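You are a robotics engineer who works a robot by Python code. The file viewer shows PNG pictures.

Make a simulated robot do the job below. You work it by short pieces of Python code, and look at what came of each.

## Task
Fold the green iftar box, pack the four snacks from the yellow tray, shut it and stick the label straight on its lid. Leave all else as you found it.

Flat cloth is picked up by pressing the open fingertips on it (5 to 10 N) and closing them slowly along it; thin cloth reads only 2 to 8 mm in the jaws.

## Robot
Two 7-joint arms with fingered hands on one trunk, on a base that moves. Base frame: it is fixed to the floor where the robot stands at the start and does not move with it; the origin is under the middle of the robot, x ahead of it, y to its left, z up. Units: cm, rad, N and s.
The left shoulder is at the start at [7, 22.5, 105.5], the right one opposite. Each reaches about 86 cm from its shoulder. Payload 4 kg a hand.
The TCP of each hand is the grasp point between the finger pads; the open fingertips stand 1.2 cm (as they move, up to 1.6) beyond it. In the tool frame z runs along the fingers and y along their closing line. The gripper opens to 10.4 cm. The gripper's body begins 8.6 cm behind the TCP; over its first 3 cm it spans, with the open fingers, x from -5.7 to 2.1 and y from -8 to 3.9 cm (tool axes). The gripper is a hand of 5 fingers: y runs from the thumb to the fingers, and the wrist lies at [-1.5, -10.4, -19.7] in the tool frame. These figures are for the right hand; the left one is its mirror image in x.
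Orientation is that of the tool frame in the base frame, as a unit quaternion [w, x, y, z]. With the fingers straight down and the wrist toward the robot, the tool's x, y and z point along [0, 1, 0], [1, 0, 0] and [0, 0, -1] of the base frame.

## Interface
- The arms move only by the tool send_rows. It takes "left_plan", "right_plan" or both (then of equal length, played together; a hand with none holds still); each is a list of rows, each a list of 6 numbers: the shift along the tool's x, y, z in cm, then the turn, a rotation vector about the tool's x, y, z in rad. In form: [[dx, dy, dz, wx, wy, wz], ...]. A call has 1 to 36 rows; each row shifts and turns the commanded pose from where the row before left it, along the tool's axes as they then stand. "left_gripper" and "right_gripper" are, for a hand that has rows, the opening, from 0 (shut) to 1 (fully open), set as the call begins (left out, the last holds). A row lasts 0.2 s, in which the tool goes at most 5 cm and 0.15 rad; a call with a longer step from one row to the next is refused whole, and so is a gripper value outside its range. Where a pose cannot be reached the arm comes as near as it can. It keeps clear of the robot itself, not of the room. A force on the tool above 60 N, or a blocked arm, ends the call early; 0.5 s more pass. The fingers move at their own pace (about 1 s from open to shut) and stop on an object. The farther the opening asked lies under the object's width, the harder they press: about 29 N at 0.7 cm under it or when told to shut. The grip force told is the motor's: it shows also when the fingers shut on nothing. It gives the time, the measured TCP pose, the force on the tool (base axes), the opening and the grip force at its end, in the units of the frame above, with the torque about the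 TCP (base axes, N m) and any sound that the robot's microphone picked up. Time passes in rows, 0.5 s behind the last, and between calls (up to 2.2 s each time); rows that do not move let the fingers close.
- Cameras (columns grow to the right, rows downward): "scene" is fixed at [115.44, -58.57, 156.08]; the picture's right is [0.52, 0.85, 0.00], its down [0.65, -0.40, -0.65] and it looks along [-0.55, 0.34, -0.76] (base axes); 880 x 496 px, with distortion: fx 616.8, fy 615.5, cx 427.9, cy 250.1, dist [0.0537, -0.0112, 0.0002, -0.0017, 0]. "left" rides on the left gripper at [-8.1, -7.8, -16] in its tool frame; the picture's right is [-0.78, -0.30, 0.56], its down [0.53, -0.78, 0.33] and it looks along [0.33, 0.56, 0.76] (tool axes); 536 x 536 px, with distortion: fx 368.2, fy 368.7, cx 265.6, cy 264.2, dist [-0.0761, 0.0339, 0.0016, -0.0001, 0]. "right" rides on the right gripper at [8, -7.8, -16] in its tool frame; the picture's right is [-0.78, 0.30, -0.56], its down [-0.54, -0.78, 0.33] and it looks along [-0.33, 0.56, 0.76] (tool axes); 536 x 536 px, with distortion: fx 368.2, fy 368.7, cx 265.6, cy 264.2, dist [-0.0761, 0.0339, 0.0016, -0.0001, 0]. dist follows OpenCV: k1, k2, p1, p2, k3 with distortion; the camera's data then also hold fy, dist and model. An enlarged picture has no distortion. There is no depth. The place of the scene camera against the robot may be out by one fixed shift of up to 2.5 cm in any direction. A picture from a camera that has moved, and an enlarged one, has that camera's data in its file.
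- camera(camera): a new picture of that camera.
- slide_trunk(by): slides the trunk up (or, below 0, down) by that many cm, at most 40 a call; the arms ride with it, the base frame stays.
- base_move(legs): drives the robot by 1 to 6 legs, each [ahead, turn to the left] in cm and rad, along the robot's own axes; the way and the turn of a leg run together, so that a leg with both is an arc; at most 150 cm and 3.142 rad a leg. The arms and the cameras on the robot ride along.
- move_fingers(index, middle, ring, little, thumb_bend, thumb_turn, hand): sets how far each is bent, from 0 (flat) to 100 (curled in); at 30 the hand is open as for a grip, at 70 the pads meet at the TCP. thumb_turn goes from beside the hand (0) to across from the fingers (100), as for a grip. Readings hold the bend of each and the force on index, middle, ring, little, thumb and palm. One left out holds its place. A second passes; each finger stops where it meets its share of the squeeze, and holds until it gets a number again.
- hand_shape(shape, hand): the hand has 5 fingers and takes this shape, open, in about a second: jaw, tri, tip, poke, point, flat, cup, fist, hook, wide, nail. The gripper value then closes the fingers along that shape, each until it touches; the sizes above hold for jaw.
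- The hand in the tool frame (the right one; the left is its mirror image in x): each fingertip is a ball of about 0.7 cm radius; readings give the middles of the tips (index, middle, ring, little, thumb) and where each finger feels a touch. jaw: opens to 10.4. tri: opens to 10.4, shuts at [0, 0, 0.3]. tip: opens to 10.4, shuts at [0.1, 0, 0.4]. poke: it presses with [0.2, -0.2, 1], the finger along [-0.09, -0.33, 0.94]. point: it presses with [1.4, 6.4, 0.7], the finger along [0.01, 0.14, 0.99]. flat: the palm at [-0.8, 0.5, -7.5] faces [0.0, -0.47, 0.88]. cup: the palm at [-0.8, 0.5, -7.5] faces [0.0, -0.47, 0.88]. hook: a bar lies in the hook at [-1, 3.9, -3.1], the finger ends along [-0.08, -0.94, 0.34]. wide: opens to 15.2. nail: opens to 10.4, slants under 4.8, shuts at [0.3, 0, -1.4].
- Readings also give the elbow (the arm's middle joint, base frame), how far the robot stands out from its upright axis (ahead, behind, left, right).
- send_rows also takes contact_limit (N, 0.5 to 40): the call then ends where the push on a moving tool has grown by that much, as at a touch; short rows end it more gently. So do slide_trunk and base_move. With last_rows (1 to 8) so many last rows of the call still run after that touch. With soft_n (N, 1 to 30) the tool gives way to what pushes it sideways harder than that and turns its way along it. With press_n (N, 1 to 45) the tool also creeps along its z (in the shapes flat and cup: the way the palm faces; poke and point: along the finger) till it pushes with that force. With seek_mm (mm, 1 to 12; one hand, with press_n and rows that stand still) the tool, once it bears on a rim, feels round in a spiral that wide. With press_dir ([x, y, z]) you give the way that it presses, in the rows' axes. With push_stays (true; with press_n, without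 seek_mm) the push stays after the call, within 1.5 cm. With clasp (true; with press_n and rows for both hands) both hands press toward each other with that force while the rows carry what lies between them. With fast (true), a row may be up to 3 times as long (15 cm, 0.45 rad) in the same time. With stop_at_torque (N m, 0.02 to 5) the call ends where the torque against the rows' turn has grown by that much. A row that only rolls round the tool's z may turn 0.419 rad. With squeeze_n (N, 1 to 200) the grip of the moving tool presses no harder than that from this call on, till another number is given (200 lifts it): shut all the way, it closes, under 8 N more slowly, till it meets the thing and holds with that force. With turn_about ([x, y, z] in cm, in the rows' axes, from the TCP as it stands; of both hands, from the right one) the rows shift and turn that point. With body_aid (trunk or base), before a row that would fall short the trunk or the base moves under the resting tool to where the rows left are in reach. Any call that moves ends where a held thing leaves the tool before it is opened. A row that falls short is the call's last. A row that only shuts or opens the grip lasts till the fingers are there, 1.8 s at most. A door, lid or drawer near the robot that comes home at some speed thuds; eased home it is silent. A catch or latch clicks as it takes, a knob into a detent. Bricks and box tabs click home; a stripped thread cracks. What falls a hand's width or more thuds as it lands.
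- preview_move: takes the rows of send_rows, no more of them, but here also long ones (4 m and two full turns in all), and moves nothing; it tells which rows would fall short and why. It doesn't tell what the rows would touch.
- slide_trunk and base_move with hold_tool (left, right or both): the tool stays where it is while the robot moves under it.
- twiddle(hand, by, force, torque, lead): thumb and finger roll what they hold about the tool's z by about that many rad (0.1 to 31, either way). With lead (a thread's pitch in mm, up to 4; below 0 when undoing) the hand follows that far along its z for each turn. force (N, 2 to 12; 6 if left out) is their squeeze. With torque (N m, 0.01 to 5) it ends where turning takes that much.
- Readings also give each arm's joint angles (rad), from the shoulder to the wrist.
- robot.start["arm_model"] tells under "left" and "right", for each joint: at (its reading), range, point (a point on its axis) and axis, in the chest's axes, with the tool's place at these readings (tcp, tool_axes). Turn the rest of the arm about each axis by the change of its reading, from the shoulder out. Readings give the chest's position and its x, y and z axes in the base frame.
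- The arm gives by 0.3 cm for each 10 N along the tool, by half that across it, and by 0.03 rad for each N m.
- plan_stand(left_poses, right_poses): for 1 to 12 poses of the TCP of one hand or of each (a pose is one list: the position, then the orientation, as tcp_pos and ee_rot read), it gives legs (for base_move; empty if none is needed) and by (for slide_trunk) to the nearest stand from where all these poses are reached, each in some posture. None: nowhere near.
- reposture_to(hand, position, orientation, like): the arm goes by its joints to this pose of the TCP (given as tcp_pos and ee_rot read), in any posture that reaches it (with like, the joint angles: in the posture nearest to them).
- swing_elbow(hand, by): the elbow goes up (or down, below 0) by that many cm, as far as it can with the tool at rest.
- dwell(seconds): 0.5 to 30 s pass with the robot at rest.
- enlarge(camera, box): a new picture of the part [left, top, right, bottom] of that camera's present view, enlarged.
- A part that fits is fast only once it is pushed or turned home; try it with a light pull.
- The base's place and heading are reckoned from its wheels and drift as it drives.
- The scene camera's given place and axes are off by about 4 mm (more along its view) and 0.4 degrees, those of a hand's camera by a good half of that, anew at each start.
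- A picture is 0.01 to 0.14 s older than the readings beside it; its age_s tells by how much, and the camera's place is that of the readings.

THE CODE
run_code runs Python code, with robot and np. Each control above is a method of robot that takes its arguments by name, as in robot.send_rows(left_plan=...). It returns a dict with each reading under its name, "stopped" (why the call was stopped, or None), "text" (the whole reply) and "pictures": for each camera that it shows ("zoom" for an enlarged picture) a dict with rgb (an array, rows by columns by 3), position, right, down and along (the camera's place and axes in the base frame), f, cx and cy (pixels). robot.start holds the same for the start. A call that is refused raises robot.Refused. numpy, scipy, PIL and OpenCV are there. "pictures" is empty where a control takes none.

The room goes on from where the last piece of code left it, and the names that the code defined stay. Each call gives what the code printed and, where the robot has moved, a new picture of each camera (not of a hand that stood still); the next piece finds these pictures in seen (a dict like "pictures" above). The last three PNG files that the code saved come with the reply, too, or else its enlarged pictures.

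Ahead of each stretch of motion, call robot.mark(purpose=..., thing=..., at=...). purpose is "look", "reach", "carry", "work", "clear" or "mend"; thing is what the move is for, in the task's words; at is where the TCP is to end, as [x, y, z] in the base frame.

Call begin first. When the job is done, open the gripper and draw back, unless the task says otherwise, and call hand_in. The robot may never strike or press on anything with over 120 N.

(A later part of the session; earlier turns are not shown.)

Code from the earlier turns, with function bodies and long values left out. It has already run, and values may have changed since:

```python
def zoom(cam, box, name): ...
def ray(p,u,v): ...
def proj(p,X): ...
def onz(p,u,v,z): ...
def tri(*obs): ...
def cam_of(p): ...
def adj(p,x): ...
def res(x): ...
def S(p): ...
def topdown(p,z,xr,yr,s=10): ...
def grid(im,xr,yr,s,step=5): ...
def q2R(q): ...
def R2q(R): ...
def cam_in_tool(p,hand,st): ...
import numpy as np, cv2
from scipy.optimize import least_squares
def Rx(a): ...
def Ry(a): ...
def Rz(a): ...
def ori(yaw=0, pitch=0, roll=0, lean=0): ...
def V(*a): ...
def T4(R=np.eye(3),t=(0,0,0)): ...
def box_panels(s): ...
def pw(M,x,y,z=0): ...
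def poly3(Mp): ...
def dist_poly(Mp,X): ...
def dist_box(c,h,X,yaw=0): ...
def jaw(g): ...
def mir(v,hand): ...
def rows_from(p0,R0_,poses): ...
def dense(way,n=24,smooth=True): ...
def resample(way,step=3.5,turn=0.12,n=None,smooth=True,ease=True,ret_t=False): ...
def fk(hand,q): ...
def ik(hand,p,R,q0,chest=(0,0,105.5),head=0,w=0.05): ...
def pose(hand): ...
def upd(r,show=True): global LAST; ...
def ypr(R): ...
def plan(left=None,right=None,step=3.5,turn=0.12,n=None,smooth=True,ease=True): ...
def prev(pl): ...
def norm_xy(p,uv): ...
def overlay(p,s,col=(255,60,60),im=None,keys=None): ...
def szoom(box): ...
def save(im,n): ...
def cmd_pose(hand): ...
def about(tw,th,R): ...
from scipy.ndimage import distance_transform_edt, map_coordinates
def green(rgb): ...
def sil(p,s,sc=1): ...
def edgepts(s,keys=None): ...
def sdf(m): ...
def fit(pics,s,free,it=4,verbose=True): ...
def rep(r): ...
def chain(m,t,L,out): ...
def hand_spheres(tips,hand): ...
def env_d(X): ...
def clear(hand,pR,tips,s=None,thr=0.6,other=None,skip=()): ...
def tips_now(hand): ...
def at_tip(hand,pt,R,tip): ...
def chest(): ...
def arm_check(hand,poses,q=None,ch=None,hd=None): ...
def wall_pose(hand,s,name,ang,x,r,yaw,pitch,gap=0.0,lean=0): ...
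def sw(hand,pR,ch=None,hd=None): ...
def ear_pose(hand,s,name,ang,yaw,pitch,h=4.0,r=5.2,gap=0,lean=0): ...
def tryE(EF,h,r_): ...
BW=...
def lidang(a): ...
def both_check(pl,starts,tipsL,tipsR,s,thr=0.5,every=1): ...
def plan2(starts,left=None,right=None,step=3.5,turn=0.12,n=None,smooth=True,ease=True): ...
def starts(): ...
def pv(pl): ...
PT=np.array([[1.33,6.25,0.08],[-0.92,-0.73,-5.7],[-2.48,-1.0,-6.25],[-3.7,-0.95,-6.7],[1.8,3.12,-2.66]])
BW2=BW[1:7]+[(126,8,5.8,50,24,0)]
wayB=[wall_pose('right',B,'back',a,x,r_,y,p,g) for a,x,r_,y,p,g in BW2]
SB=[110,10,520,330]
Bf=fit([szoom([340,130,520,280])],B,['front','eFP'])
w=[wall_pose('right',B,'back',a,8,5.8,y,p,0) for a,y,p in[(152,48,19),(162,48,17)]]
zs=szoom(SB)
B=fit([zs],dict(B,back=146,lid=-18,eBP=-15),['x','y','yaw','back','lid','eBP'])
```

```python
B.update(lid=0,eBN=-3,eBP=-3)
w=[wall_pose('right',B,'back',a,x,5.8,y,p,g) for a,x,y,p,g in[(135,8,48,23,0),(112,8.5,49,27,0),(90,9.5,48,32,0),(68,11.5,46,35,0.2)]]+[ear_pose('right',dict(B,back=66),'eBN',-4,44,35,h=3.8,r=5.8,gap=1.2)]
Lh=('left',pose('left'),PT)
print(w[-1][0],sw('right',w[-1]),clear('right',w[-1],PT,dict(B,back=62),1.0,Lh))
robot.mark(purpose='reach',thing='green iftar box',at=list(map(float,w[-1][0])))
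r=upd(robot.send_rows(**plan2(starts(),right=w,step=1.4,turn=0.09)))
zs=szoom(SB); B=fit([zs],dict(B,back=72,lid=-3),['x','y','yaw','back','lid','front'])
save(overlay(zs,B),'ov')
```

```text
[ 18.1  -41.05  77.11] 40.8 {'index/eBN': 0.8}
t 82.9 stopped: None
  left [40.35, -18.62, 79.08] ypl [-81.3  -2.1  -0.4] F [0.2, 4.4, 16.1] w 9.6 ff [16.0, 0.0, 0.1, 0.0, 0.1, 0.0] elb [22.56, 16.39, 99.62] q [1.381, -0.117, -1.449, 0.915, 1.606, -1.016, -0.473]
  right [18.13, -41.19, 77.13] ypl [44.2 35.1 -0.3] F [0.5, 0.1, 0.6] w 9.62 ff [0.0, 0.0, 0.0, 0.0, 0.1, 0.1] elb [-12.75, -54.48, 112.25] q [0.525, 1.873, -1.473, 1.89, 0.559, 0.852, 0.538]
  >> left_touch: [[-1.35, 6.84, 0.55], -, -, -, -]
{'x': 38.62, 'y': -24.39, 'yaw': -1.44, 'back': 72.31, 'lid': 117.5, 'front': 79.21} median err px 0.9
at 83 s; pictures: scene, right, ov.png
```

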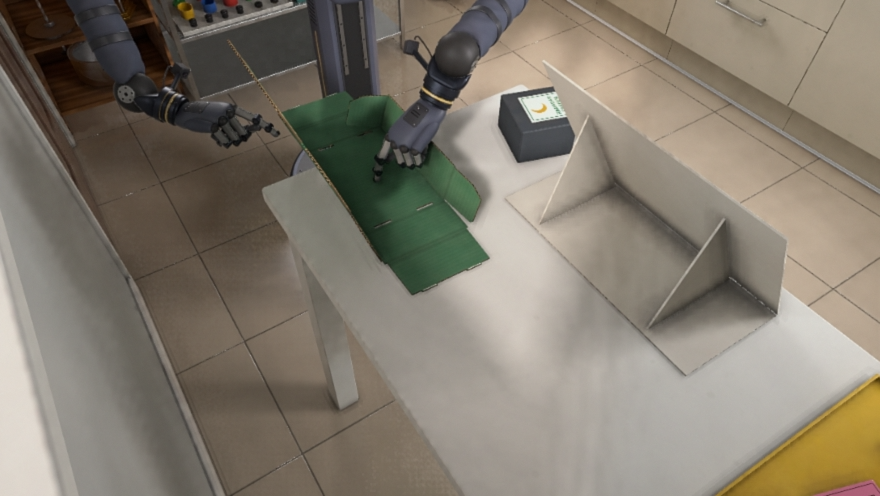

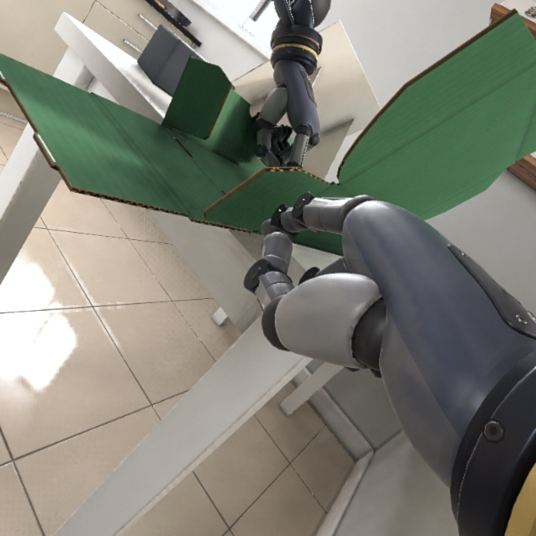

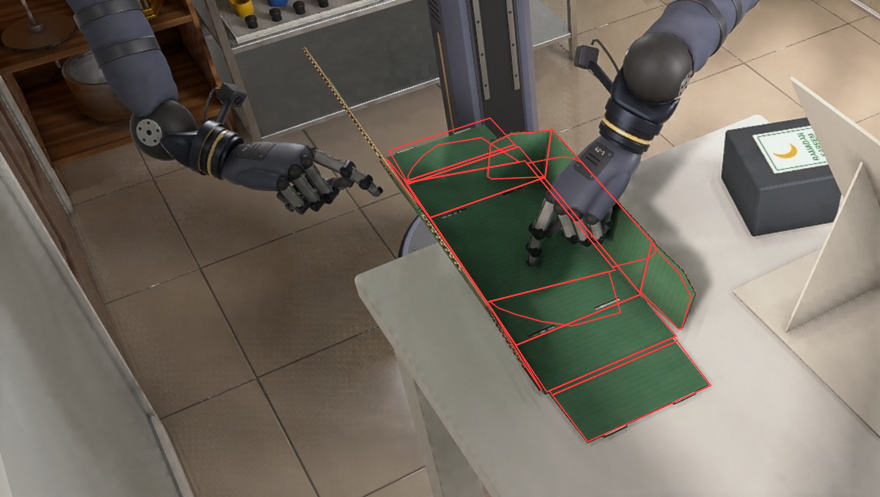

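```python
B.update(lid=0,x=38.56,y=-24.93,yaw=-0.34,back=72,front=75)
B=fit([zs],B,['x','y','yaw'])
Br=fit([seen['right']],B,['back','lid','front','eFN','eBN'])
B.update(back=Br['back'],lid=Br['lid'])
Lh=('left',pose('left'),PT)
out=[]
for yaw in(-25,-10,5,15):
  for pit in(0,10,20,30):
    for ln in(0,-10,-20):
        s=dict(B,back=62,eBN=156); w=ear_pose('right',s,'eBN',156,yaw,pit,h=4.0,r=6.0,lean=ln)
        c=clear('right',w,PT,s,1.5,Lh); c={k:v for k,v in c.items() if k not in('index_tip/eBN','index/eBN')}
        out.append((min(list(c.values())+[1.5]),yaw,pit,ln,sw('right',w),sw('right',w,(-16.3,0,119)),list(c)[:2]))
for o in sorted(out,reverse=True)[:10]: print(o)
```

```text
{'x': 39.41, 'y': -24.37, 'yaw': -1.45} median err px 1.42
{'back': 70.33, 'lid': 1.67, 'front': 68.07, 'eFN': 76.18, 'eBN': -7.84} median err px 2.65
(1.5, 5, 0, -20, 25.7, 30.2, ['little/lid', 'little/dN'])
(1.5, -10, 10, -20, 23.6, 29.8, [])
(1.5, -10, 0, -20, 26.3, 30.7, [])
(1.5, -25, 30, 0, 22.9, 32.7, [])
(1.5, -25, 30, -10, 23.3, 32.8, [])
(1.5, -25, 30, -20, 23.9, 33.2, [])
(1.5, -25, 20, 0, 22.4, 30.6, [])
(1.5, -25, 20, -10, 23.1, 31.0, [])
(1.5, -25, 20, -20, 24.2, 31.8, [])
(1.5, -25, 10, 0, 23.5, 29.7, [])
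at 83 s; pictures: none, as the robot has not moved
```

```python
def fit(pics,s,free,it=4,verbose=True,keys=None,maxd=None):
    s=dict(s); G=[sdf(cv2.morphologyEx(np.uint8(green(p['rgb'])),cv2.MORPH_CLOSE,np.ones((5,5)))) for p in pics]
    x0=np.array([s.get(k,0.) for k in free]); sg=np.array([1.0 if k in 'xyz' else 8.0 for k in free])
    for i in range(it):
        E=edgepts(s,keys); sel=[]
        for p,g in zip(pics,G):
            d=sdf(cv2.morphologyEx(sil(p,s),cv2.MORPH_CLOSE,np.ones((9,9)))); uv=proj(p,E); h,w=d.shape
            ok=(uv[:,0]>3)&(uv[:,0]<w-3)&(uv[:,1]>3)&(uv[:,1]<h-3)&((E-p['position'])@p['along']>3)
            ok&=np.abs(map_coordinates(d,uv.T[::-1],order=1,mode='nearest'))<1.6
            ok&=np.abs(map_coordinates(g,uv.T[::-1],order=1,mode='nearest'))<(maxd or 25)
            sel.append(ok)
        def f(x):
            t=dict(s); t.update(zip(free,x0+x*sg)); E=edgepts(t,keys)
            return np.concatenate([map_coordinates(g,proj(p,E[k]).T[::-1],order=1,mode='nearest') for p,g,k in zip(pics,G,sel)]+[x])
        so=least_squares(f,(np.array([s.get(k,0.) for k in free])-x0)/sg,loss='cauchy',f_scale=[6,3,1.5,1][min(i,3)],diff_step=None,method='trf',jac=lambda x:np.stack([(f(x+e*0.02)-f(x-e*0.02))/0.04 for e in np.eye(len(x))],1))
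        s.update(zip(free,map(float,x0+so.x*sg)))
    if verbose: print({k:round(s[k],2) for k in free},'median err px',round(float(np.median(np.abs(so.fun))),2),'n',len(so.fun))
    return s
def fitpts(obs,s,free):
    x0=np.array([s.get(k,0.) for k in free]); sg=np.array([1.0 if k in 'xyz' else 15.0 for k in free])
    def f(x):
        t=dict(s); t.update(zip(free,x0+x*sg)); P=box_panels(t)
        return np.concatenate([proj(p,pw(P[k][0],*(P[k][1][a] if isinstance(a,int) else a)))[0]-uv for p,k,a,uv in obs]+[x*0.5])
    so=least_squares(f,np.zeros(len(free))); t=dict(s); t.update(zip(free,map(float,x0+so.x*sg)))
    print({k:round(t[k],2) for k in free},'res',so.fun[:-len(free)].round(0)); return t
B.update(x=38.56,y=-24.93,yaw=-0.34,back=71,lid=0,front=75)
zs=szoom([260,70,510,300])
B=fit([zs],B,['x','y','yaw'],keys=['oP','iP','tP','oN','iN'])
B=fit([zs],B,['front','eFP'],keys=['front','eFP'])
save(overlay(zs,B),'ov'); save(overlay(seen['right'],B),'ov2')
```

```text
{'x': 38.55, 'y': -25.02, 'yaw': -0.17} median err px 0.71 n 93
{'front': 74.76, 'eFP': -9.64} median err px 0.47 n 57
at 83 s; pictures: ov.png, ov2.png
```

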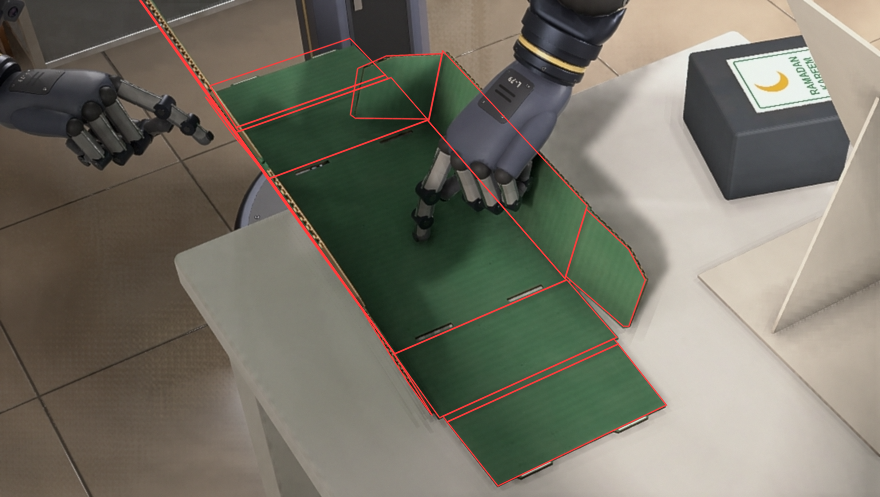

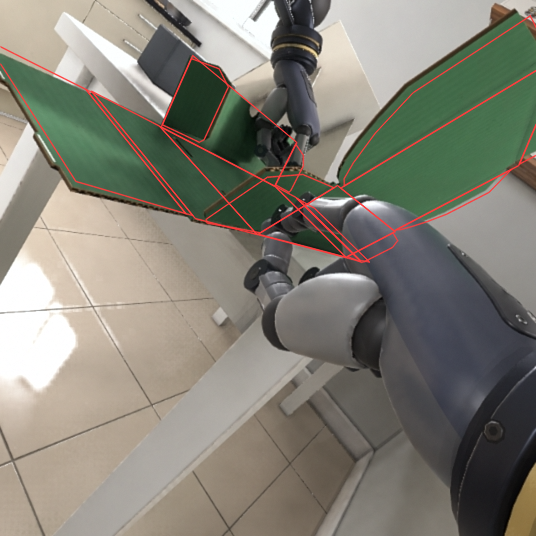

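```python
B.update(back=72,eBN=-5)
def side_state(s,n,o,gam): return dict(s,**{'o'+n:o,'t'+n:gam/2,'i'+n:gam/2})
def roll_pose(hand,s,n,o,gam,r,pitch,g,gap=0.0,Y=0.0,yawoff=0):
    t=side_state(s,n,o,gam); M=box_panels(t)['i'+n][0]
    yaw=s['yaw']+(0 if n=='N' else 180)+yawoff; R=ori(yaw,pitch); tips=jaw(g)
    p,_=at_tip(hand,pw(M,Y,r,-0.9),R,tips[1])
    N,X,rr=hand_spheres(tips,hand); m=np.array([k.split('_')[0] in('index','middle','ring') for k in N])
    nrm=M[:3,2]
    for k in range(60):   # back off along the normal until the fingers just touch
        d=(dist_poly(box_panels(t)['i'+n],X[m]@R.T+p)-rr[m]-0.2).min()
        L=((X[m]@R.T+p)-M[:3,3])@M[:3,:3]; ins=(L[:,1]>-1)&(L[:,1]<7.1)
        if d>=-0.03 and not (L[ins,2]>0).any(): break
        p=p-nrm*0.1
    return (p-nrm*gap,R),t,tips
Bq=dict(B,front=90,eFN=90,eBN=90,back=72)
RA=[(0,0,4.0,45,1),(20,0,4,45,1),(45,0,4,43,1),(70,0,4,40,1),(90,0,4.5,36,1),(91,25,4.7,34,1),(91,55,4.8,32,1),(91,90,4.8,30,1),(91,90,4.8,36,0.62),(90,120,4.8,24,0.48),(90,150,4.8,10,0.27),(90,180,4.6,0,0.03)]
CH=V(-16.3,-0.07,122.4)
LS=(pw(box_panels(B)['base'][0],-0.5,5.7,1.3),ori(-80,0)); print('L',sw('left',LS,CH),clear('left',LS,jaw(1),Bq,0.5))
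ps=[]
for o,gam,r_,p_,g in RA:
    w,t,tp=roll_pose('right',Bq,'N',o,gam,r_,p_,g); ps.append(w)
    print(o,gam,w[0],sw('right',w,CH),clear('right',w,tp,t,0.7,('left',LS,jaw(1))))
for o in arm_check('right',ps,ch=CH): print(o)
```

```text
L 61.1 {'index_tip/base': 0.1, 'middle_tip/base': 0.1, 'thumb/front': 0.1, 'middle_tip/table': 0.4, 'index_tip/table': 0.5, 'ring_tip/base': 0.5}
0 0 [  9.8  -23.8   69.46] 46.5 {'middle/iN': 0.1, 'ring/iN': 0.2}
20 0 [  9.34 -23.8   75.13] 40.9 {'middle/iN': 0.1, 'ring/iN': 0.7}
45 0 [ 11.88 -23.81  81.67] 33.5 {'middle/iN': 0.1, 'ring/iN': 0.4}
70 0 [ 16.34 -23.82  85.67] 28.9 {'middle/iN': 0.1, 'ring/iN': 0.4, 'middle_tip/iN': 0.4, 'ring_tip/iN': 0.4, 'index_tip/iN': 0.5, 'index/iN': 0.7}
90 0 [ 20.5  -23.84  87.66] 26.9 {'middle_tip/iN': 0.1, 'index_tip/iN': 0.2, 'ring_tip/iN': 0.2, 'middle/iN': 0.2, 'ring/iN': 0.5, 'index/iN': 0.6}
91 25 [ 22.82 -23.84  87.93] 27.1 {'middle_tip/iN': 0.1, 'index_tip/iN': 0.2, 'ring_tip/iN': 0.4, 'middle/iN': 0.5}
91 55 [ 25.11 -23.85  86.86] 28.8 {'middle_tip/iN': 0.1, 'index_tip/iN': 0.2, 'ring_tip/iN': 0.5}
91 90 [ 26.51 -23.85  84.31] 31.3 {'index_tip/iN': 0.1, 'middle_tip/iN': 0.1, 'ring_tip/iN': 0.5}
91 90 [ 28.41 -23.87  84.93] 32.9 {'index_tip/iN': 0.1, 'middle_tip/iN': 0.1, 'thumb_tip/oN': 0.3, 'thumb_tip/eFN': 0.5, 'ring_tip/iN': 0.5}
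90 120 [ 28.49 -23.87  83.42] 32.5 {'thumb_tip/oN': -0.0, 'index_tip/iN': 0.1, 'middle_tip/iN': 0.1, 'thumb_tip/eFN': 0.2, 'ring_tip/iN': 0.4, 'thumb/oN': 0.5}
90 150 [ 28.07 -23.88  82.14] 32.9 {'thumb_tip/oN': -0.4, 'thumb_tip/eFN': -0.2, 'thumb/oN': 0.1, 'index_tip/iN': 0.1, 'middle_tip/iN': 0.1, 'thumb/eFN': 0.3, 'ring_tip/iN': 0.3, 'index/iN': 0.7}
90 180 [ 27.1  -23.88  81.45] 33.7 {'thumb_tip/oN': -0.6, 'thumb_tip/eFN': -0.4, 'thumb/oN': -0.2, 'thumb/eFN': 0.0, 'index_tip/iN': 0.1, 'middle_tip/iN': 0.1, 'thumb_tip/iN': 0.1, 'ring_tip/iN': 0.2, 'little_tip/iN': 0.4, 'index_tip/eFN': 0.5, 'index/iN': 0.5, 'thumb/iN': 0.5, 'middle_tip/eFN': 0.6, 'ring_tip/eBN': 0.6, 'little/iN': 0.7}
(array([-0.2 ,  0.84, -1.35,  1.64,  1.54,  1.4 , -0.8 ]), np.float64(0.0), array([-14., -46.,  99.]), array([-12., -25.,  76.]))
(array([-0.24,  0.96, -1.35,  1.88,  1.56,  1.42, -0.92]), np.float64(0.0), array([-14., -48., 102.]), array([-12., -25.,  82.]))
(array([-0.22,  1.1 , -1.32,  2.17,  1.68,  1.38, -1.08]), np.float64(0.0), array([-12., -51., 106.]), array([ -9., -25.,  89.]))
(array([-0.12,  1.18, -1.25,  2.33,  1.91,  1.3 , -1.21]), np.float64(0.0), array([-10., -52., 108.]), array([ -4., -25.,  94.]))
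(array([ 0.01,  1.21, -1.17,  2.4 ,  2.18,  1.22, -1.33]), np.float64(0.0), array([ -8., -53., 109.]), array([  0., -25.,  97.]))
(array([ 0.08,  1.2 , -1.13,  2.39,  2.33,  1.18, -1.39]), np.float64(0.0), array([ -7., -53., 109.]), array([  3., -25.,  98.]))
(array([ 0.15,  1.16, -1.11,  2.34,  2.44,  1.13, -1.43]), np.float64(0.0), array([ -6., -52., 108.]), array([  6., -25.,  98.]))
(array([ 0.17,  1.12, -1.12,  2.25,  2.48,  1.07, -1.44]), np.float64(0.0), array([ -6., -51., 107.]), array([  8., -25.,  96.]))
(array([ 0.17,  1.08, -1.11,  2.19,  2.35,  1.06, -1.38]), np.float64(0.0), array([ -5., -51., 106.]), array([  8., -25.,  95.]))
(array([ 0.28,  1.09, -1.12,  2.21,  2.71,  1.04, -1.56]), np.float64(0.0), array([ -4., -51., 107.]), array([ 11., -25.,  97.]))
(array([ 1.55,  0.95, -2.57,  2.18,  2.86,  1.08, -0.91]), np.float64(2.17), array([ 11., -49., 120.]), array([ 13., -27.,  98.]))
(array([ 1.55,  1.  , -2.57,  2.16,  2.86,  0.93, -0.92]), np.float64(4.53), array([  9., -50., 120.]), array([ 13., -29.,  98.]))
at 83 s; pictures: none, as the robot has not moved
```

```python
robot.mark(purpose='reach',thing='green iftar box',at=list(map(float,pose('right')[0])))
r=upd(robot.slide_trunk(by=17,hold_tool='both')); print(r['chest position'])
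Lh=('left',pose('left'),PT)
EB=[(0,76,42,34,0),(25,80,38,31,0),(55,77,30,27,-2),(85,71,20,22,-5),(112,66,10,16,-9),(135,63,2,11,-13),(157,62,-4,8,-16)]
wayE=[ear_pose('right',dict(B,back=f),'eBN',a,y,p,h=4.0,r=6.0,lean=l) for a,f,y,p,l in EB]
for (a,f,*_),w in zip(EB,wayE): print(a,w[0],sw('right',w),clear('right',w,PT,dict(B,back=f,eBN=a),0.9,Lh))
pl=plan2(starts(),right=wayE,step=1.5,turn=0.1); ok=pv(pl)
```

```text
t 85.8 stopped: None
  left [40.4, -18.69, 79.05] ypl [-81.2  -1.8  -0.6] F [0.2, 4.9, 18.3] w 9.6 ff [18.2, 0.1, 0.0, 0.0, 0.0, 0.1] elb [19.68, 12.2, 107.06] q [1.148, -0.248, -1.482, 0.574, 1.618, -0.853, -0.773]
  right [18.12, -41.15, 77.1] ypl [44.3 35.  -0.4] F [-0.1, 0.0, -0.2] w 9.62 ff [0.0, 0.0, 0.0, 0.1, 0.0, 0.0] elb [-7.38, -55.46, 115.73] q [0.466, 1.494, -1.628, 1.536, 0.675, 0.953, 0.3]
  >> left_touch: [[-1.44, 6.75, 0.51], -, -, -, -] | left hand out of reach, approached as far as the arm can: row 1
[-16.44, 0.05, 119.58]
0 [ 17.58 -39.14  78.4 ] 45.6 {'index_tip/eBN': 0.0, 'index/eBN': 0.1}
25 [ 17.35 -36.19  79.25] 41.2 {'index_tip/eBN': 0.0, 'index/eBN': 0.2}
55 [ 18.31 -33.49  80.33] 36.0 {'index_tip/eBN': 0.0, 'index/eBN': 0.2}
85 [ 20.27 -32.02  81.71] 31.3 {'index_tip/eBN': 0.0, 'little/dN': 0.1, 'index/eBN': 0.3, 'palm/dN': 0.3}
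112 [ 22.38 -31.74  82.78] 28.6 {'index_tip/eBN': 0.0, 'index/eBN': 0.3}
135 [ 24.13 -32.15  83.13] 28.5 {'index_tip/eBN': 0.0, 'index/eBN': 0.4}
157 [ 25.48 -33.08  82.76] 29.9 {'index_tip/eBN': 0.0, 'index/eBN': 0.5}
preview: every row is in reach
at 86 s; pictures: scene
```

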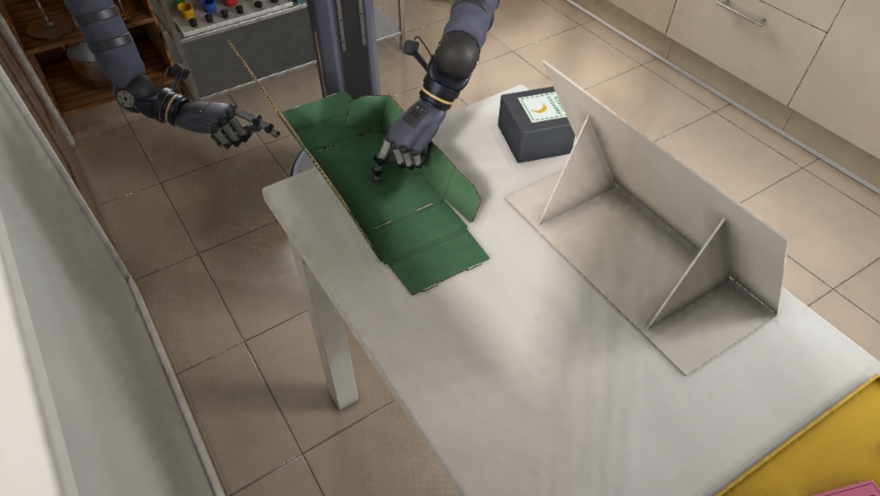

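```python
EB=[(0,76,42,34,0),(25,80,36,31,0),(55,77,25,28,-3),(85,71,13,24,-8),(112,66,5,17,-11),(135,63,0,11,-14),(159,62,-4,8,-16)]
wayE=[ear_pose('right',dict(B,back=f),'eBN',a,y,p,h=4.0,r=6.0,lean=l) for a,f,y,p,l in EB]
pl=plan2(starts(),right=wayE,step=1.5,turn=0.1)
if pv(pl):
    robot.mark(purpose='work',thing='green iftar box',at=list(map(float,wayE[-1][0])))
    r=upd(robot.send_rows(**pl))
    zs=szoom([200,20,510,300]); Bt=fit([zs],dict(B,back=62,eBN=159),['back'],keys=['lid','tuck','dN','dP'])
    save(overlay(zs,Bt),'ov'); save(overlay(robot.camera(camera='right')['pictures']['right'],Bt,keys=['eBN','back','base']),'ov2')
```

```text
preview: every row is in reach
t 91.4 stopped: None
  left [40.37, -18.7, 79.09] ypl [-81.2  -2.1  -0.5] F [-0.4, 2.3, 14.0] w 0.0 ff [14.6, 0.1, 0.1, 0.0, 0.0, 0.0] elb [19.63, 12.24, 107.02] q [1.15, -0.25, -1.485, 0.574, 1.614, -0.855, -0.766]
  right [25.48, -33.05, 82.59] ypl [ -3.9   9.  -16.9] F [-0.6, 1.0, 0.1] w 0.0 ff [0.6, 0.1, 0.1, 0.0, 0.0, 0.0] elb [-15.52, -39.46, 92.13] q [-0.288, 0.532, -0.049, 2.295, -0.037, -1.253, 0.34]
  >> left_touch: [[-1.4, 6.81, 0.49], -, -, -, -] | right_touch: [[0.96, 7.08, 0.46], -, -, -, -]
{'back': 61.79} median err px 0.82 n 111
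at 91 s; pictures: scene, right, ov.png, ov2.png
```

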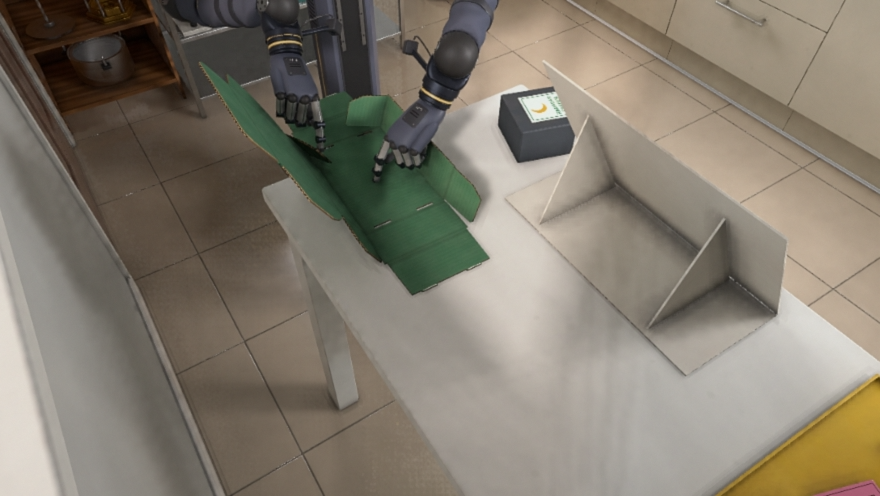

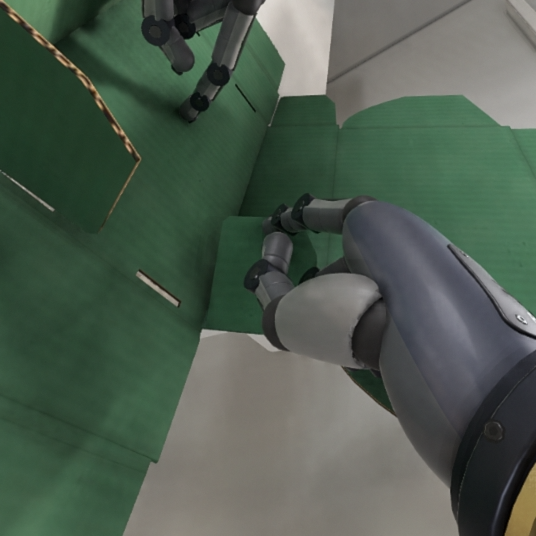

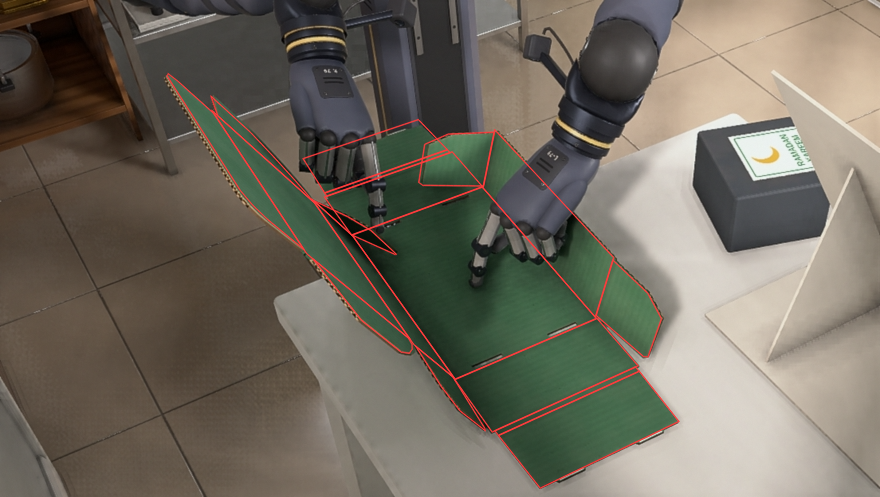

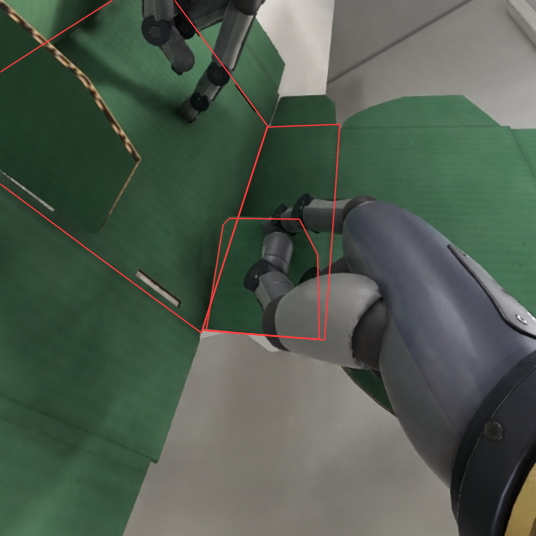

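```python
w=[ear_pose('right',dict(B,back=f),'eBN',a,y,p,h=4.0,r=6.0,lean=l,gap=g) for a,f,y,p,l,g in[(130,63,0,12,-13,0),(100,64,5,19,-10,0),(70,65,10,25,-6,1.0)]]
print([sw('right',x) for x in w],clear('right',w[-1],PT,dict(B,back=65,eBN=80),1.0,Lh))
pl=plan2(starts(),right=w,step=1.8,turn=0.1)
if pv(pl):
    robot.mark(purpose='clear',thing='green iftar box',at=list(map(float,w[-1][0])))
    SHOW=['right']; r=upd(robot.send_rows(**pl))
    zs=szoom([200,20,510,300]); B=fit([zs],dict(B,back=65,eBN=80),['back'],keys=['lid','tuck','dN','dP'])
    save(overlay(zs,B),'ov'); save(overlay(robot.camera(camera='right')['pictures']['right'],B,keys=['eBN','back','base','eFN']),'ov2')
```

```text
[28.0, 27.5, 29.6] {}
preview: every row is in reach
t 93.4 stopped: None
  right [17.56, -33.04, 81.45] ypl [10.9 25.1 -7.6] F [0.3, -0.4, 0.1] w 9.59 ff [0.0, 0.0, 0.1, 0.1, 0.0, 0.1] elb [-29.01, -43.03, 103.22] q [-0.948, 0.653, 0.251, 2.302, 0.145, -0.305, 0.349]
  >> left_touch: [[-1.4, 6.75, 0.47], -, -, -, -]
{'back': 61.43} median err px 0.84 n 110
at 93 s; pictures: scene, right, ov.png, ov2.png
```

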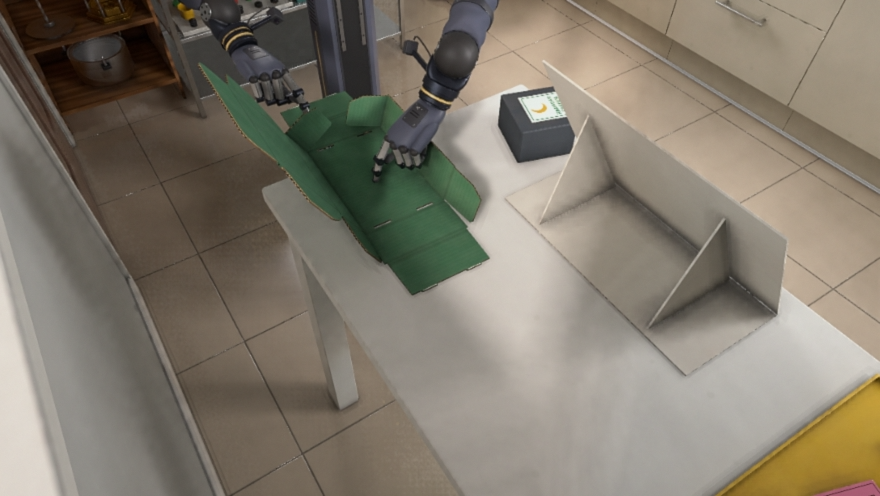

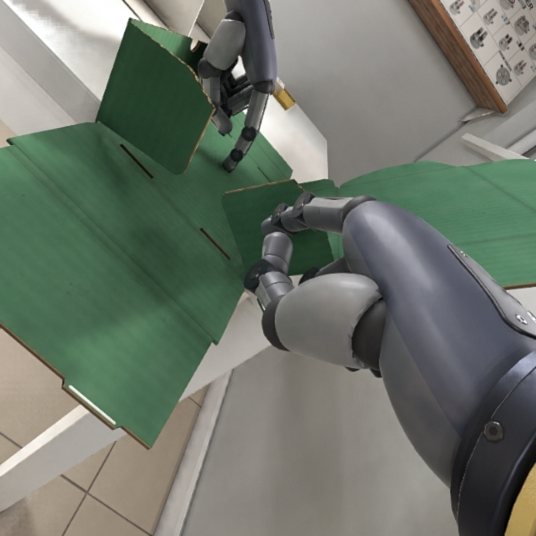

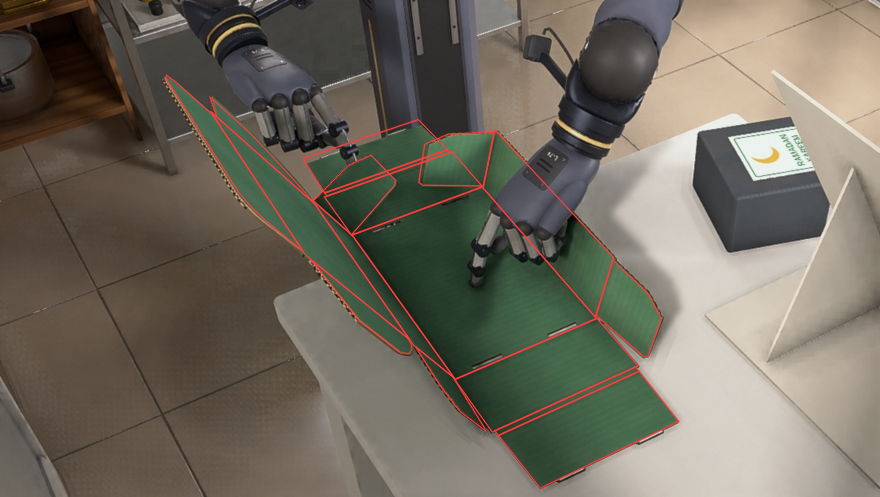

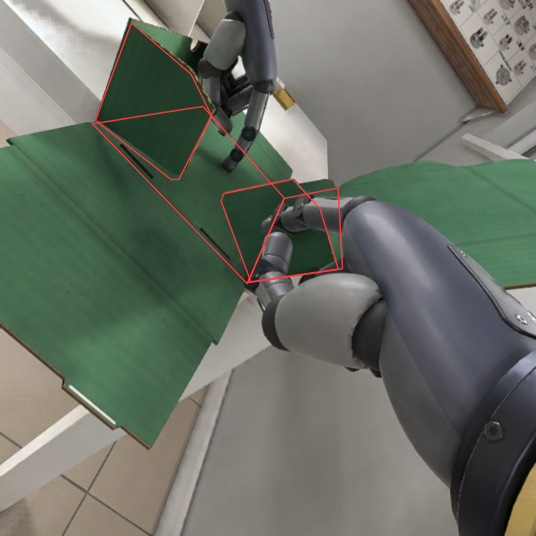

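```python
B.update(eBN=80)
Mb=box_panels(B)['base'][0]
w=[at_tip('right',pw(Mb,-17,-9.5,4.6),ori(25,30),PT[0]),at_tip('right',pw(Mb,-14.5,-13.2,3.4),ori(42,35),PT[0])]
w+=[wall_pose('right',B,'back',a,x,5.5,y,p,g) for a,x,y,p,g in[(60,10.8,46,36,0.3),(76,10,47,34,0),(90,10,47,32,0),(72,10.3,46,35,0)]]
w+=[at_tip('right',pw(Mb,-13,-14,3.0),ori(42,38),PT[0])]
st_=starts(); pl=plan2(st_,right=w,step=1.6,turn=0.1,smooth=False)
both_check(pl,st_,PT,PT,dict(B,back=61),0.5); print([sw('right',x) for x in w]); ok=pv(pl)
```

```text
11 L {} R {'index/back': 0.2, 'index/lid': 0.3, 'index_tip/back': 0.4, 'index/eBN': 0.4}
12 L {} R {'index/dN': -1.0, 'index/lid': -0.9, 'index/back': -0.8, 'index_tip/back': -0.7}
13 L {} R {'index/dN': -1.0, 'palm/dN': -0.1, 'middle/dN': 0.3, 'thumb_tip/back': 0.4}
14 L {} R {'index/dN': -1.0, 'index/lid': -0.4, 'index/back': -0.3, 'index_tip/back': -0.1}
15 L {} R {'index/back': -0.4, 'index/eBN': -0.2, 'index/lid': -0.2, 'index/dN': -0.2}
[38.8, 49.6, 51.0, 49.5, 47.9, 49.7, 51.8]
preview: every row is in reach
at 93 s; pictures: scene
```

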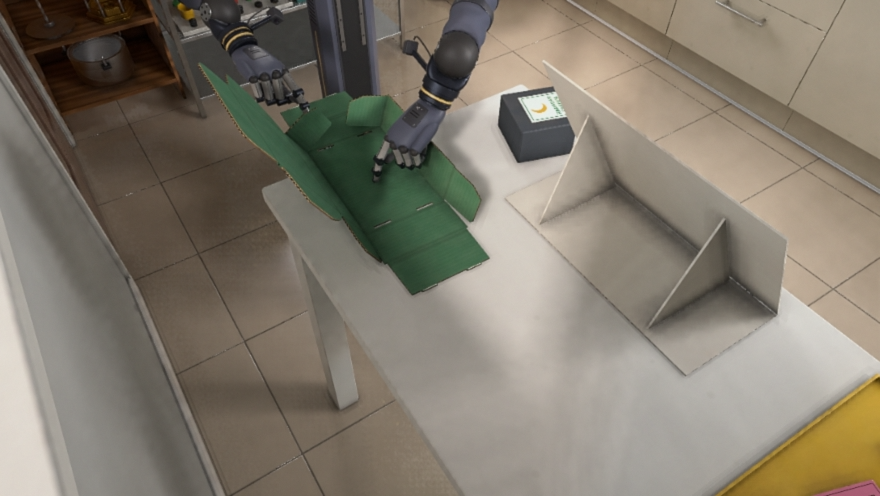

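```python
robot.mark(purpose='work',thing='green iftar box',at=list(map(float,w[4][0])))
r=upd(robot.send_rows(**pl))
st_=starts()
wl=[(st_['left'][0]+V(-0.3,-0.5,4),ori(-81,-2)),(V(38.2,-19.0,87.8),ori(-80,0))]
wr=[(V(15,-42,73),ori(30,42)),(V(8,-36,68.5),ori(14,45))]
pl=plan2(st_,left=wl,right=wr,step=3,turn=0.12)
both_check(pl,st_,PT,PT,dict(B,back=72),0.5); print(clear('right',wr[-1],jaw(1),B,1.0),clear('left',wl[-1],jaw(1),B,1.0))
SHOW=['left','right']
if pv(pl):
    robot.mark(purpose='reach',thing='green iftar box',at=[8,-36,68.5])
    r=upd(robot.send_rows(**pl))
    upd(robot.hand_shape(shape='jaw',hand='left'),False); upd(robot.hand_shape(shape='jaw',hand='right'),False)
    zs=szoom([200,20,510,300]); B=fit([zs],dict(B,back=70),['x','y','yaw'],keys=['oP','iP','tP','oN','iN']); B=fit([zs],B,['front'],keys=['front','eFP'])
    save(overlay(zs,B),'ov')
```

```text
t 97.4 stopped: None
  right [22.77, -43.53, 77.48] ypl [42.  38.  -1.2] F [0.4, -0.4, -0.2] w 9.59 ff [0.1, 0.0, 0.0, 0.0, 0.0, 0.0] elb [-12.74, -53.71, 108.71] q [-0.461, 1.236, -0.281, 1.381, 0.112, 0.885, 0.744]
  >> left_touch: [[-1.49, 6.8, 0.54], -, -, -, -]
1 L {'index_tip/base': -0.7, 'index_tip/table': -0.4, 'index/base': -0.0, 'index/table': 0.3} R {}
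{} {}
preview: every row is in reach
t 100.1 stopped: None
  left [38.17, -19.15, 87.88] ypl [-79.2  -0.8  -0.7] F [-0.4, -0.1, -0.1] w 0.0 ff [0.1, 0.0, 0.0, 0.1, 0.0, 0.0] elb [22.14, 18.18, 110.52] q [1.295, -0.079, -1.515, 1.021, 1.52, -0.894, -0.365]
  right [8.29, -36.01, 68.41] ypl [13.4 45.3 -0.7] F [0.0, -0.1, -0.5] w 9.59 ff [0.0, 0.0, 0.0, 0.0, 0.0, 0.1] elb [-29.08, -41.42, 101.02] q [-0.89, 0.613, -0.042, 1.527, 0.307, 0.834, 0.159]
{'x': 38.48, 'y': -25.02, 'yaw': 0.04} median err px 0.66 n 87
{'front': 74.53} median err px 0.5 n 63
at 103 s; pictures: scene, right, left, ov.png
```

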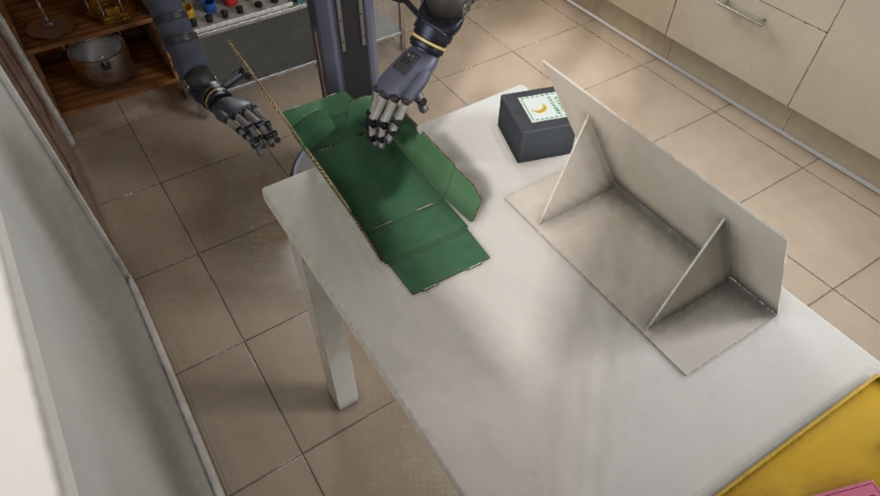

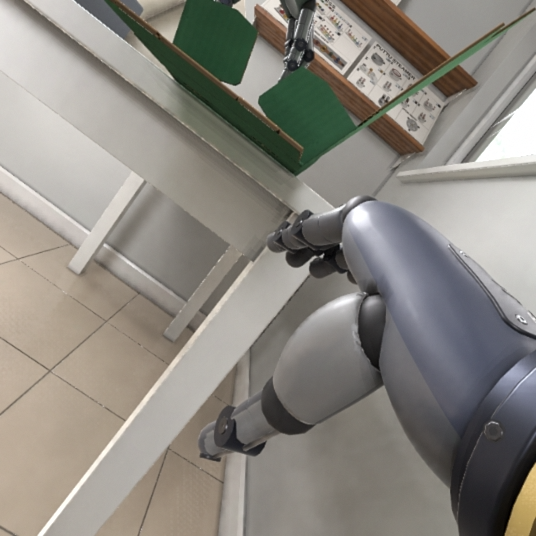

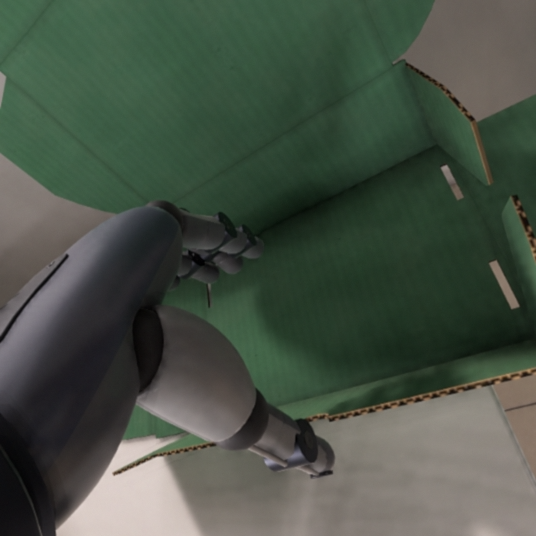

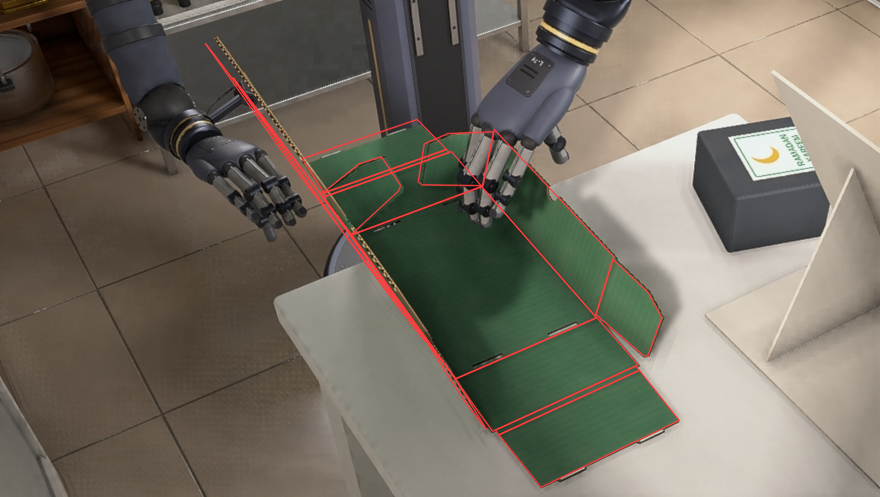

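```python
B.update(back=72)
Mb=box_panels(B)['base'][0]
robot.mark(purpose='reach',thing='green iftar box',at=[37.5,-19.1,79.4])
r=upd(robot.move_fingers(hand='left',thumb_bend=0),False); tL=tips_now('left'); print(tL)
LS=(pw(Mb,-1.0,6.0,1.45),ori(-80,-1))
print(sw('left',LS),clear('left',LS,tL,B,0.6))
Bq=dict(B,front=90,eFN=90,eBN=90,back=72)
R0p,_,_=roll_pose('right',B,'N',-3,0,4.0,45,1,gap=0.6,yawoff=8)
st_=starts()
pl=plan2(st_,left=[(LS[0]+V(0,0.5,4),LS[1]),LS],right=[R0p],step=2.2,turn=0.1)
both_check(pl,st_,tL,jaw(1),dict(B,oN=-2),0.4)
if pv(pl):
    r=upd(robot.send_rows(**pl))
    robot.mark(purpose='work',thing='green iftar box',at=list(map(float,LS[0])))
    SHOW=['left']; r=upd(robot.send_rows(left_plan=[[0]*6]*4,press_n=18,push_stays=True))
    r=upd(robot.move_fingers(hand='left',thumb_bend=36)); print(r['left_fingertips'],r['left_bend'])
    zs=szoom([260,60,510,300]); B=fit([zs],B,['x','y','yaw'],keys=['oP','iP','tP','oN','iN']); B=fit([zs],dict(B,front=87),['front'],keys=['front','eFP'])
    save(overlay(zs,B),'ov')
```

```text
[[ 0.56  5.86  0.22]
 [-1.11  5.85  0.35]
 [-2.75  6.03  0.03]
 [-4.32  5.71 -1.89]
 [-0.22 -7.68 -0.68]]
59.5 {'thumb/front': -0.2, 'middle_tip/base': 0.2, 'index_tip/base': 0.3, 'middle_tip/table': 0.5, 'ring_tip/base': 0.5}
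6 L {'thumb/front': 0.3} R {}
7 L {'thumb/front': -0.2, 'middle_tip/base': 0.2, 'index_tip/base': 0.3} R {}
preview: every row is in reach
t 108.0 stopped: None
  left [37.27, -19.03, 79.82] ypl [-79.8  -0.8  -1.4] F [1.5, 0.1, 1.1] w 11.95 ff [0.0, 0.1, 0.0, 0.0, 1.8, 0.0] elb [20.19, 16.38, 106.3] q [1.143, -0.126, -1.522, 0.874, 1.499, -0.815, -0.511]
  right [9.97, -24.73, 67.86] ypl [ 7.8 45.2 -0.7] F [0.5, 0.4, -0.4] w 9.56 ff [0.0, 0.0, 0.0, 0.0, 0.1, 0.0] elb [-31.65, -32.4, 97.6] q [-0.852, 0.312, -0.106, 1.679, 0.262, 0.637, -0.079]
  >> left_touch: [-, -, -, -, [-0.52, -4.12, -4.52]]
t 109.3 stopped: None
  left [37.49, -19.15, 79.33] ypl [-79.7   1.   -1.1] F [-0.7, 3.6, 14.6] w 12.12 ff [0.0, 14.7, 0.0, 0.0, 0.0, 0.0] elb [19.83, 16.3, 105.64] q [1.121, -0.122, -1.508, 0.867, 1.497, -0.78, -0.539]
  >> left_mean force: [-0.62, 2.42, 9.59] | left_touch: [-, [1.3, 6.07, 1.1], -, -, -] | right_mean force: [-0.11, -0.26, 0.31]
t 110.8 stopped: None
  left [37.61, -19.17, 79.34] ypl [-79.7   1.5  -1.1] F [-1.6, 5.0, 15.9] w 9.53 ff [0.1, 16.0, 0.0, 0.1, 0.1, 0.0] elb [20.23, 16.48, 105.29] q [1.117, -0.119, -1.506, 0.871, 1.497, -0.773, -0.545]
  >> left_mean force: [-1.25, 3.81, 16.17] | left_touch: [-, [1.36, 5.95, 1.06], -, -, -] | right_mean force: [-0.32, -0.18, 0.08]
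[[-0.56, 5.86, 0.22], [1.06, 5.77, 0.31], [2.75, 6.03, 0.03], [4.32, 5.71, -1.89], [-0.05, -5.13, 0.3]] [31.0, 32.0, 30.0, 30.0, 37.0, 97.0]
{'x': 37.46, 'y': -27.21, 'yaw': -4.31} median err px 0.84 n 91
{'front': 71.44} median err px 0.89 n 57
at 111 s; pictures: scene, right, left, ov.png
```

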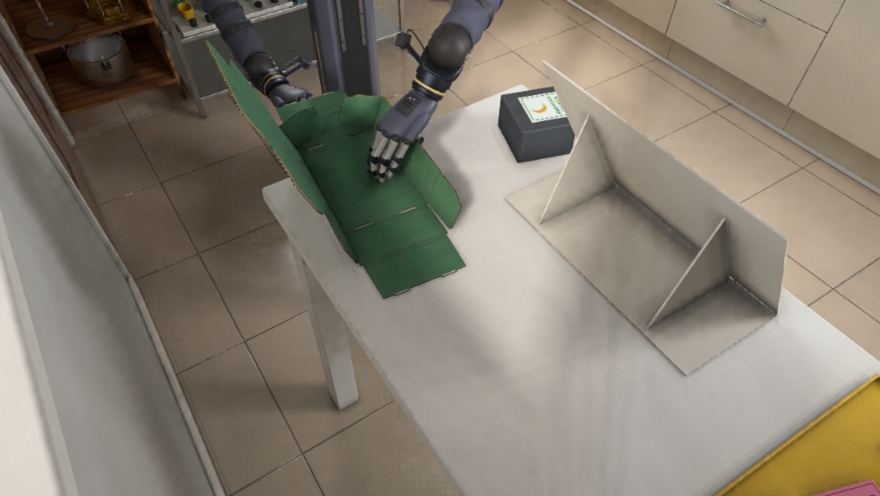

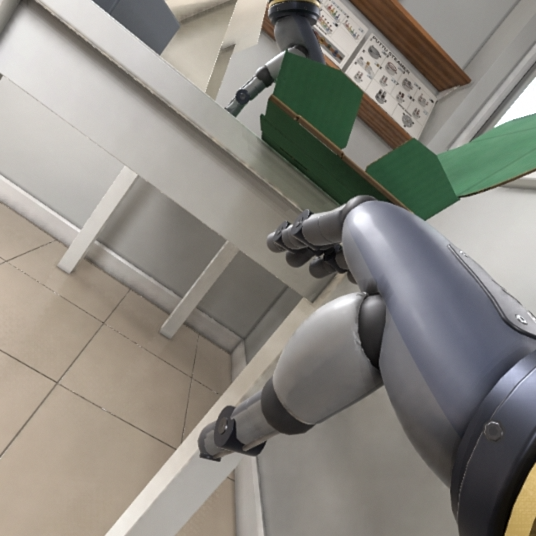

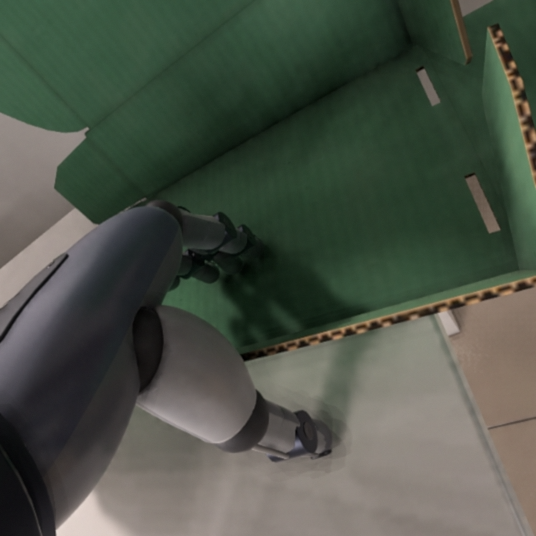

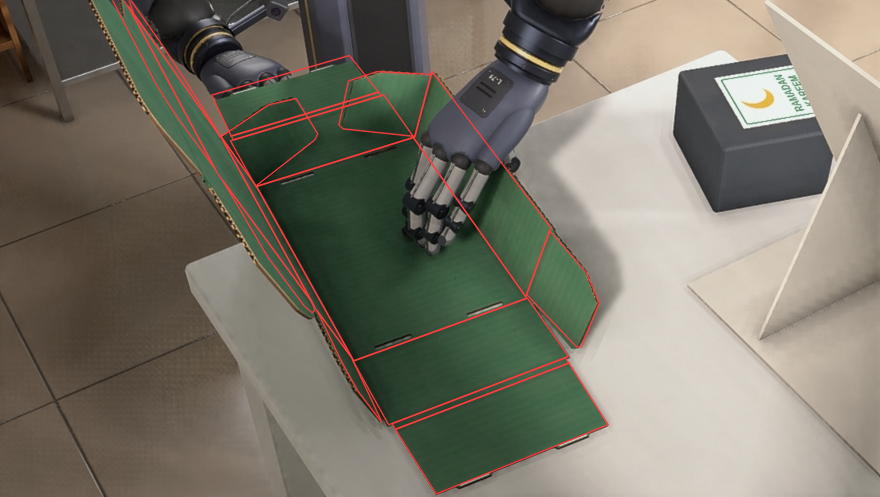

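```python
B=fit([zs],dict(B,back=65),['back'],keys=['lid','tuck','dN','dP'])
p,R=cmd_pose('left'); d=Rz(B['yaw'])@V(0,-2.2,0)
robot.mark(purpose='work',thing='green iftar box',at=list(map(float,p+d)))
r=upd(robot.send_rows(left_plan=rows_from(p,R,[(p+d*t,R) for t in(0.2,0.45,0.7,0.9,1,1,1)]),press_n=18,push_stays=True))
zs=szoom([200,20,510,300]); B=fit([zs],B,['x','y','yaw'],keys=['oP','iP','tP','oN','iN']); B=fit([zs],dict(B,front=85),['front'],keys=['front','eFP']); B=fit([zs],B,['back'],keys=['lid','tuck','dN','dP'])
save(overlay(zs,B),'ov')
```

```text
{'back': 69.77} median err px 1.68 n 91
t 115.2 stopped: None
  left [37.34, -21.17, 79.24] ypl [-79.5   1.2  -1. ] F [1.0, 5.9, 18.6] w 9.06 ff [0.0, 16.6, 0.0, 0.0, 1.3, 0.1] elb [19.69, 13.98, 105.88] q [1.115, -0.194, -1.497, 0.782, 1.494, -0.777, -0.555]
  >> left_mean force: [0.84, 6.49, 19.38] | left_touch: [-, [1.28, 5.17, 1.13], -, -, [-1.15, -2.9, -5.97]] | right_mean force: [-0.04, -0.06, 0.46]
{'x': 37.34, 'y': -28.24, 'yaw': -5.56} median err px 0.67 n 89
{'front': 79.65} median err px 0.98 n 59
{'back': 68.13} median err px 0.85 n 112
at 116 s; pictures: scene, left, ov.png
```

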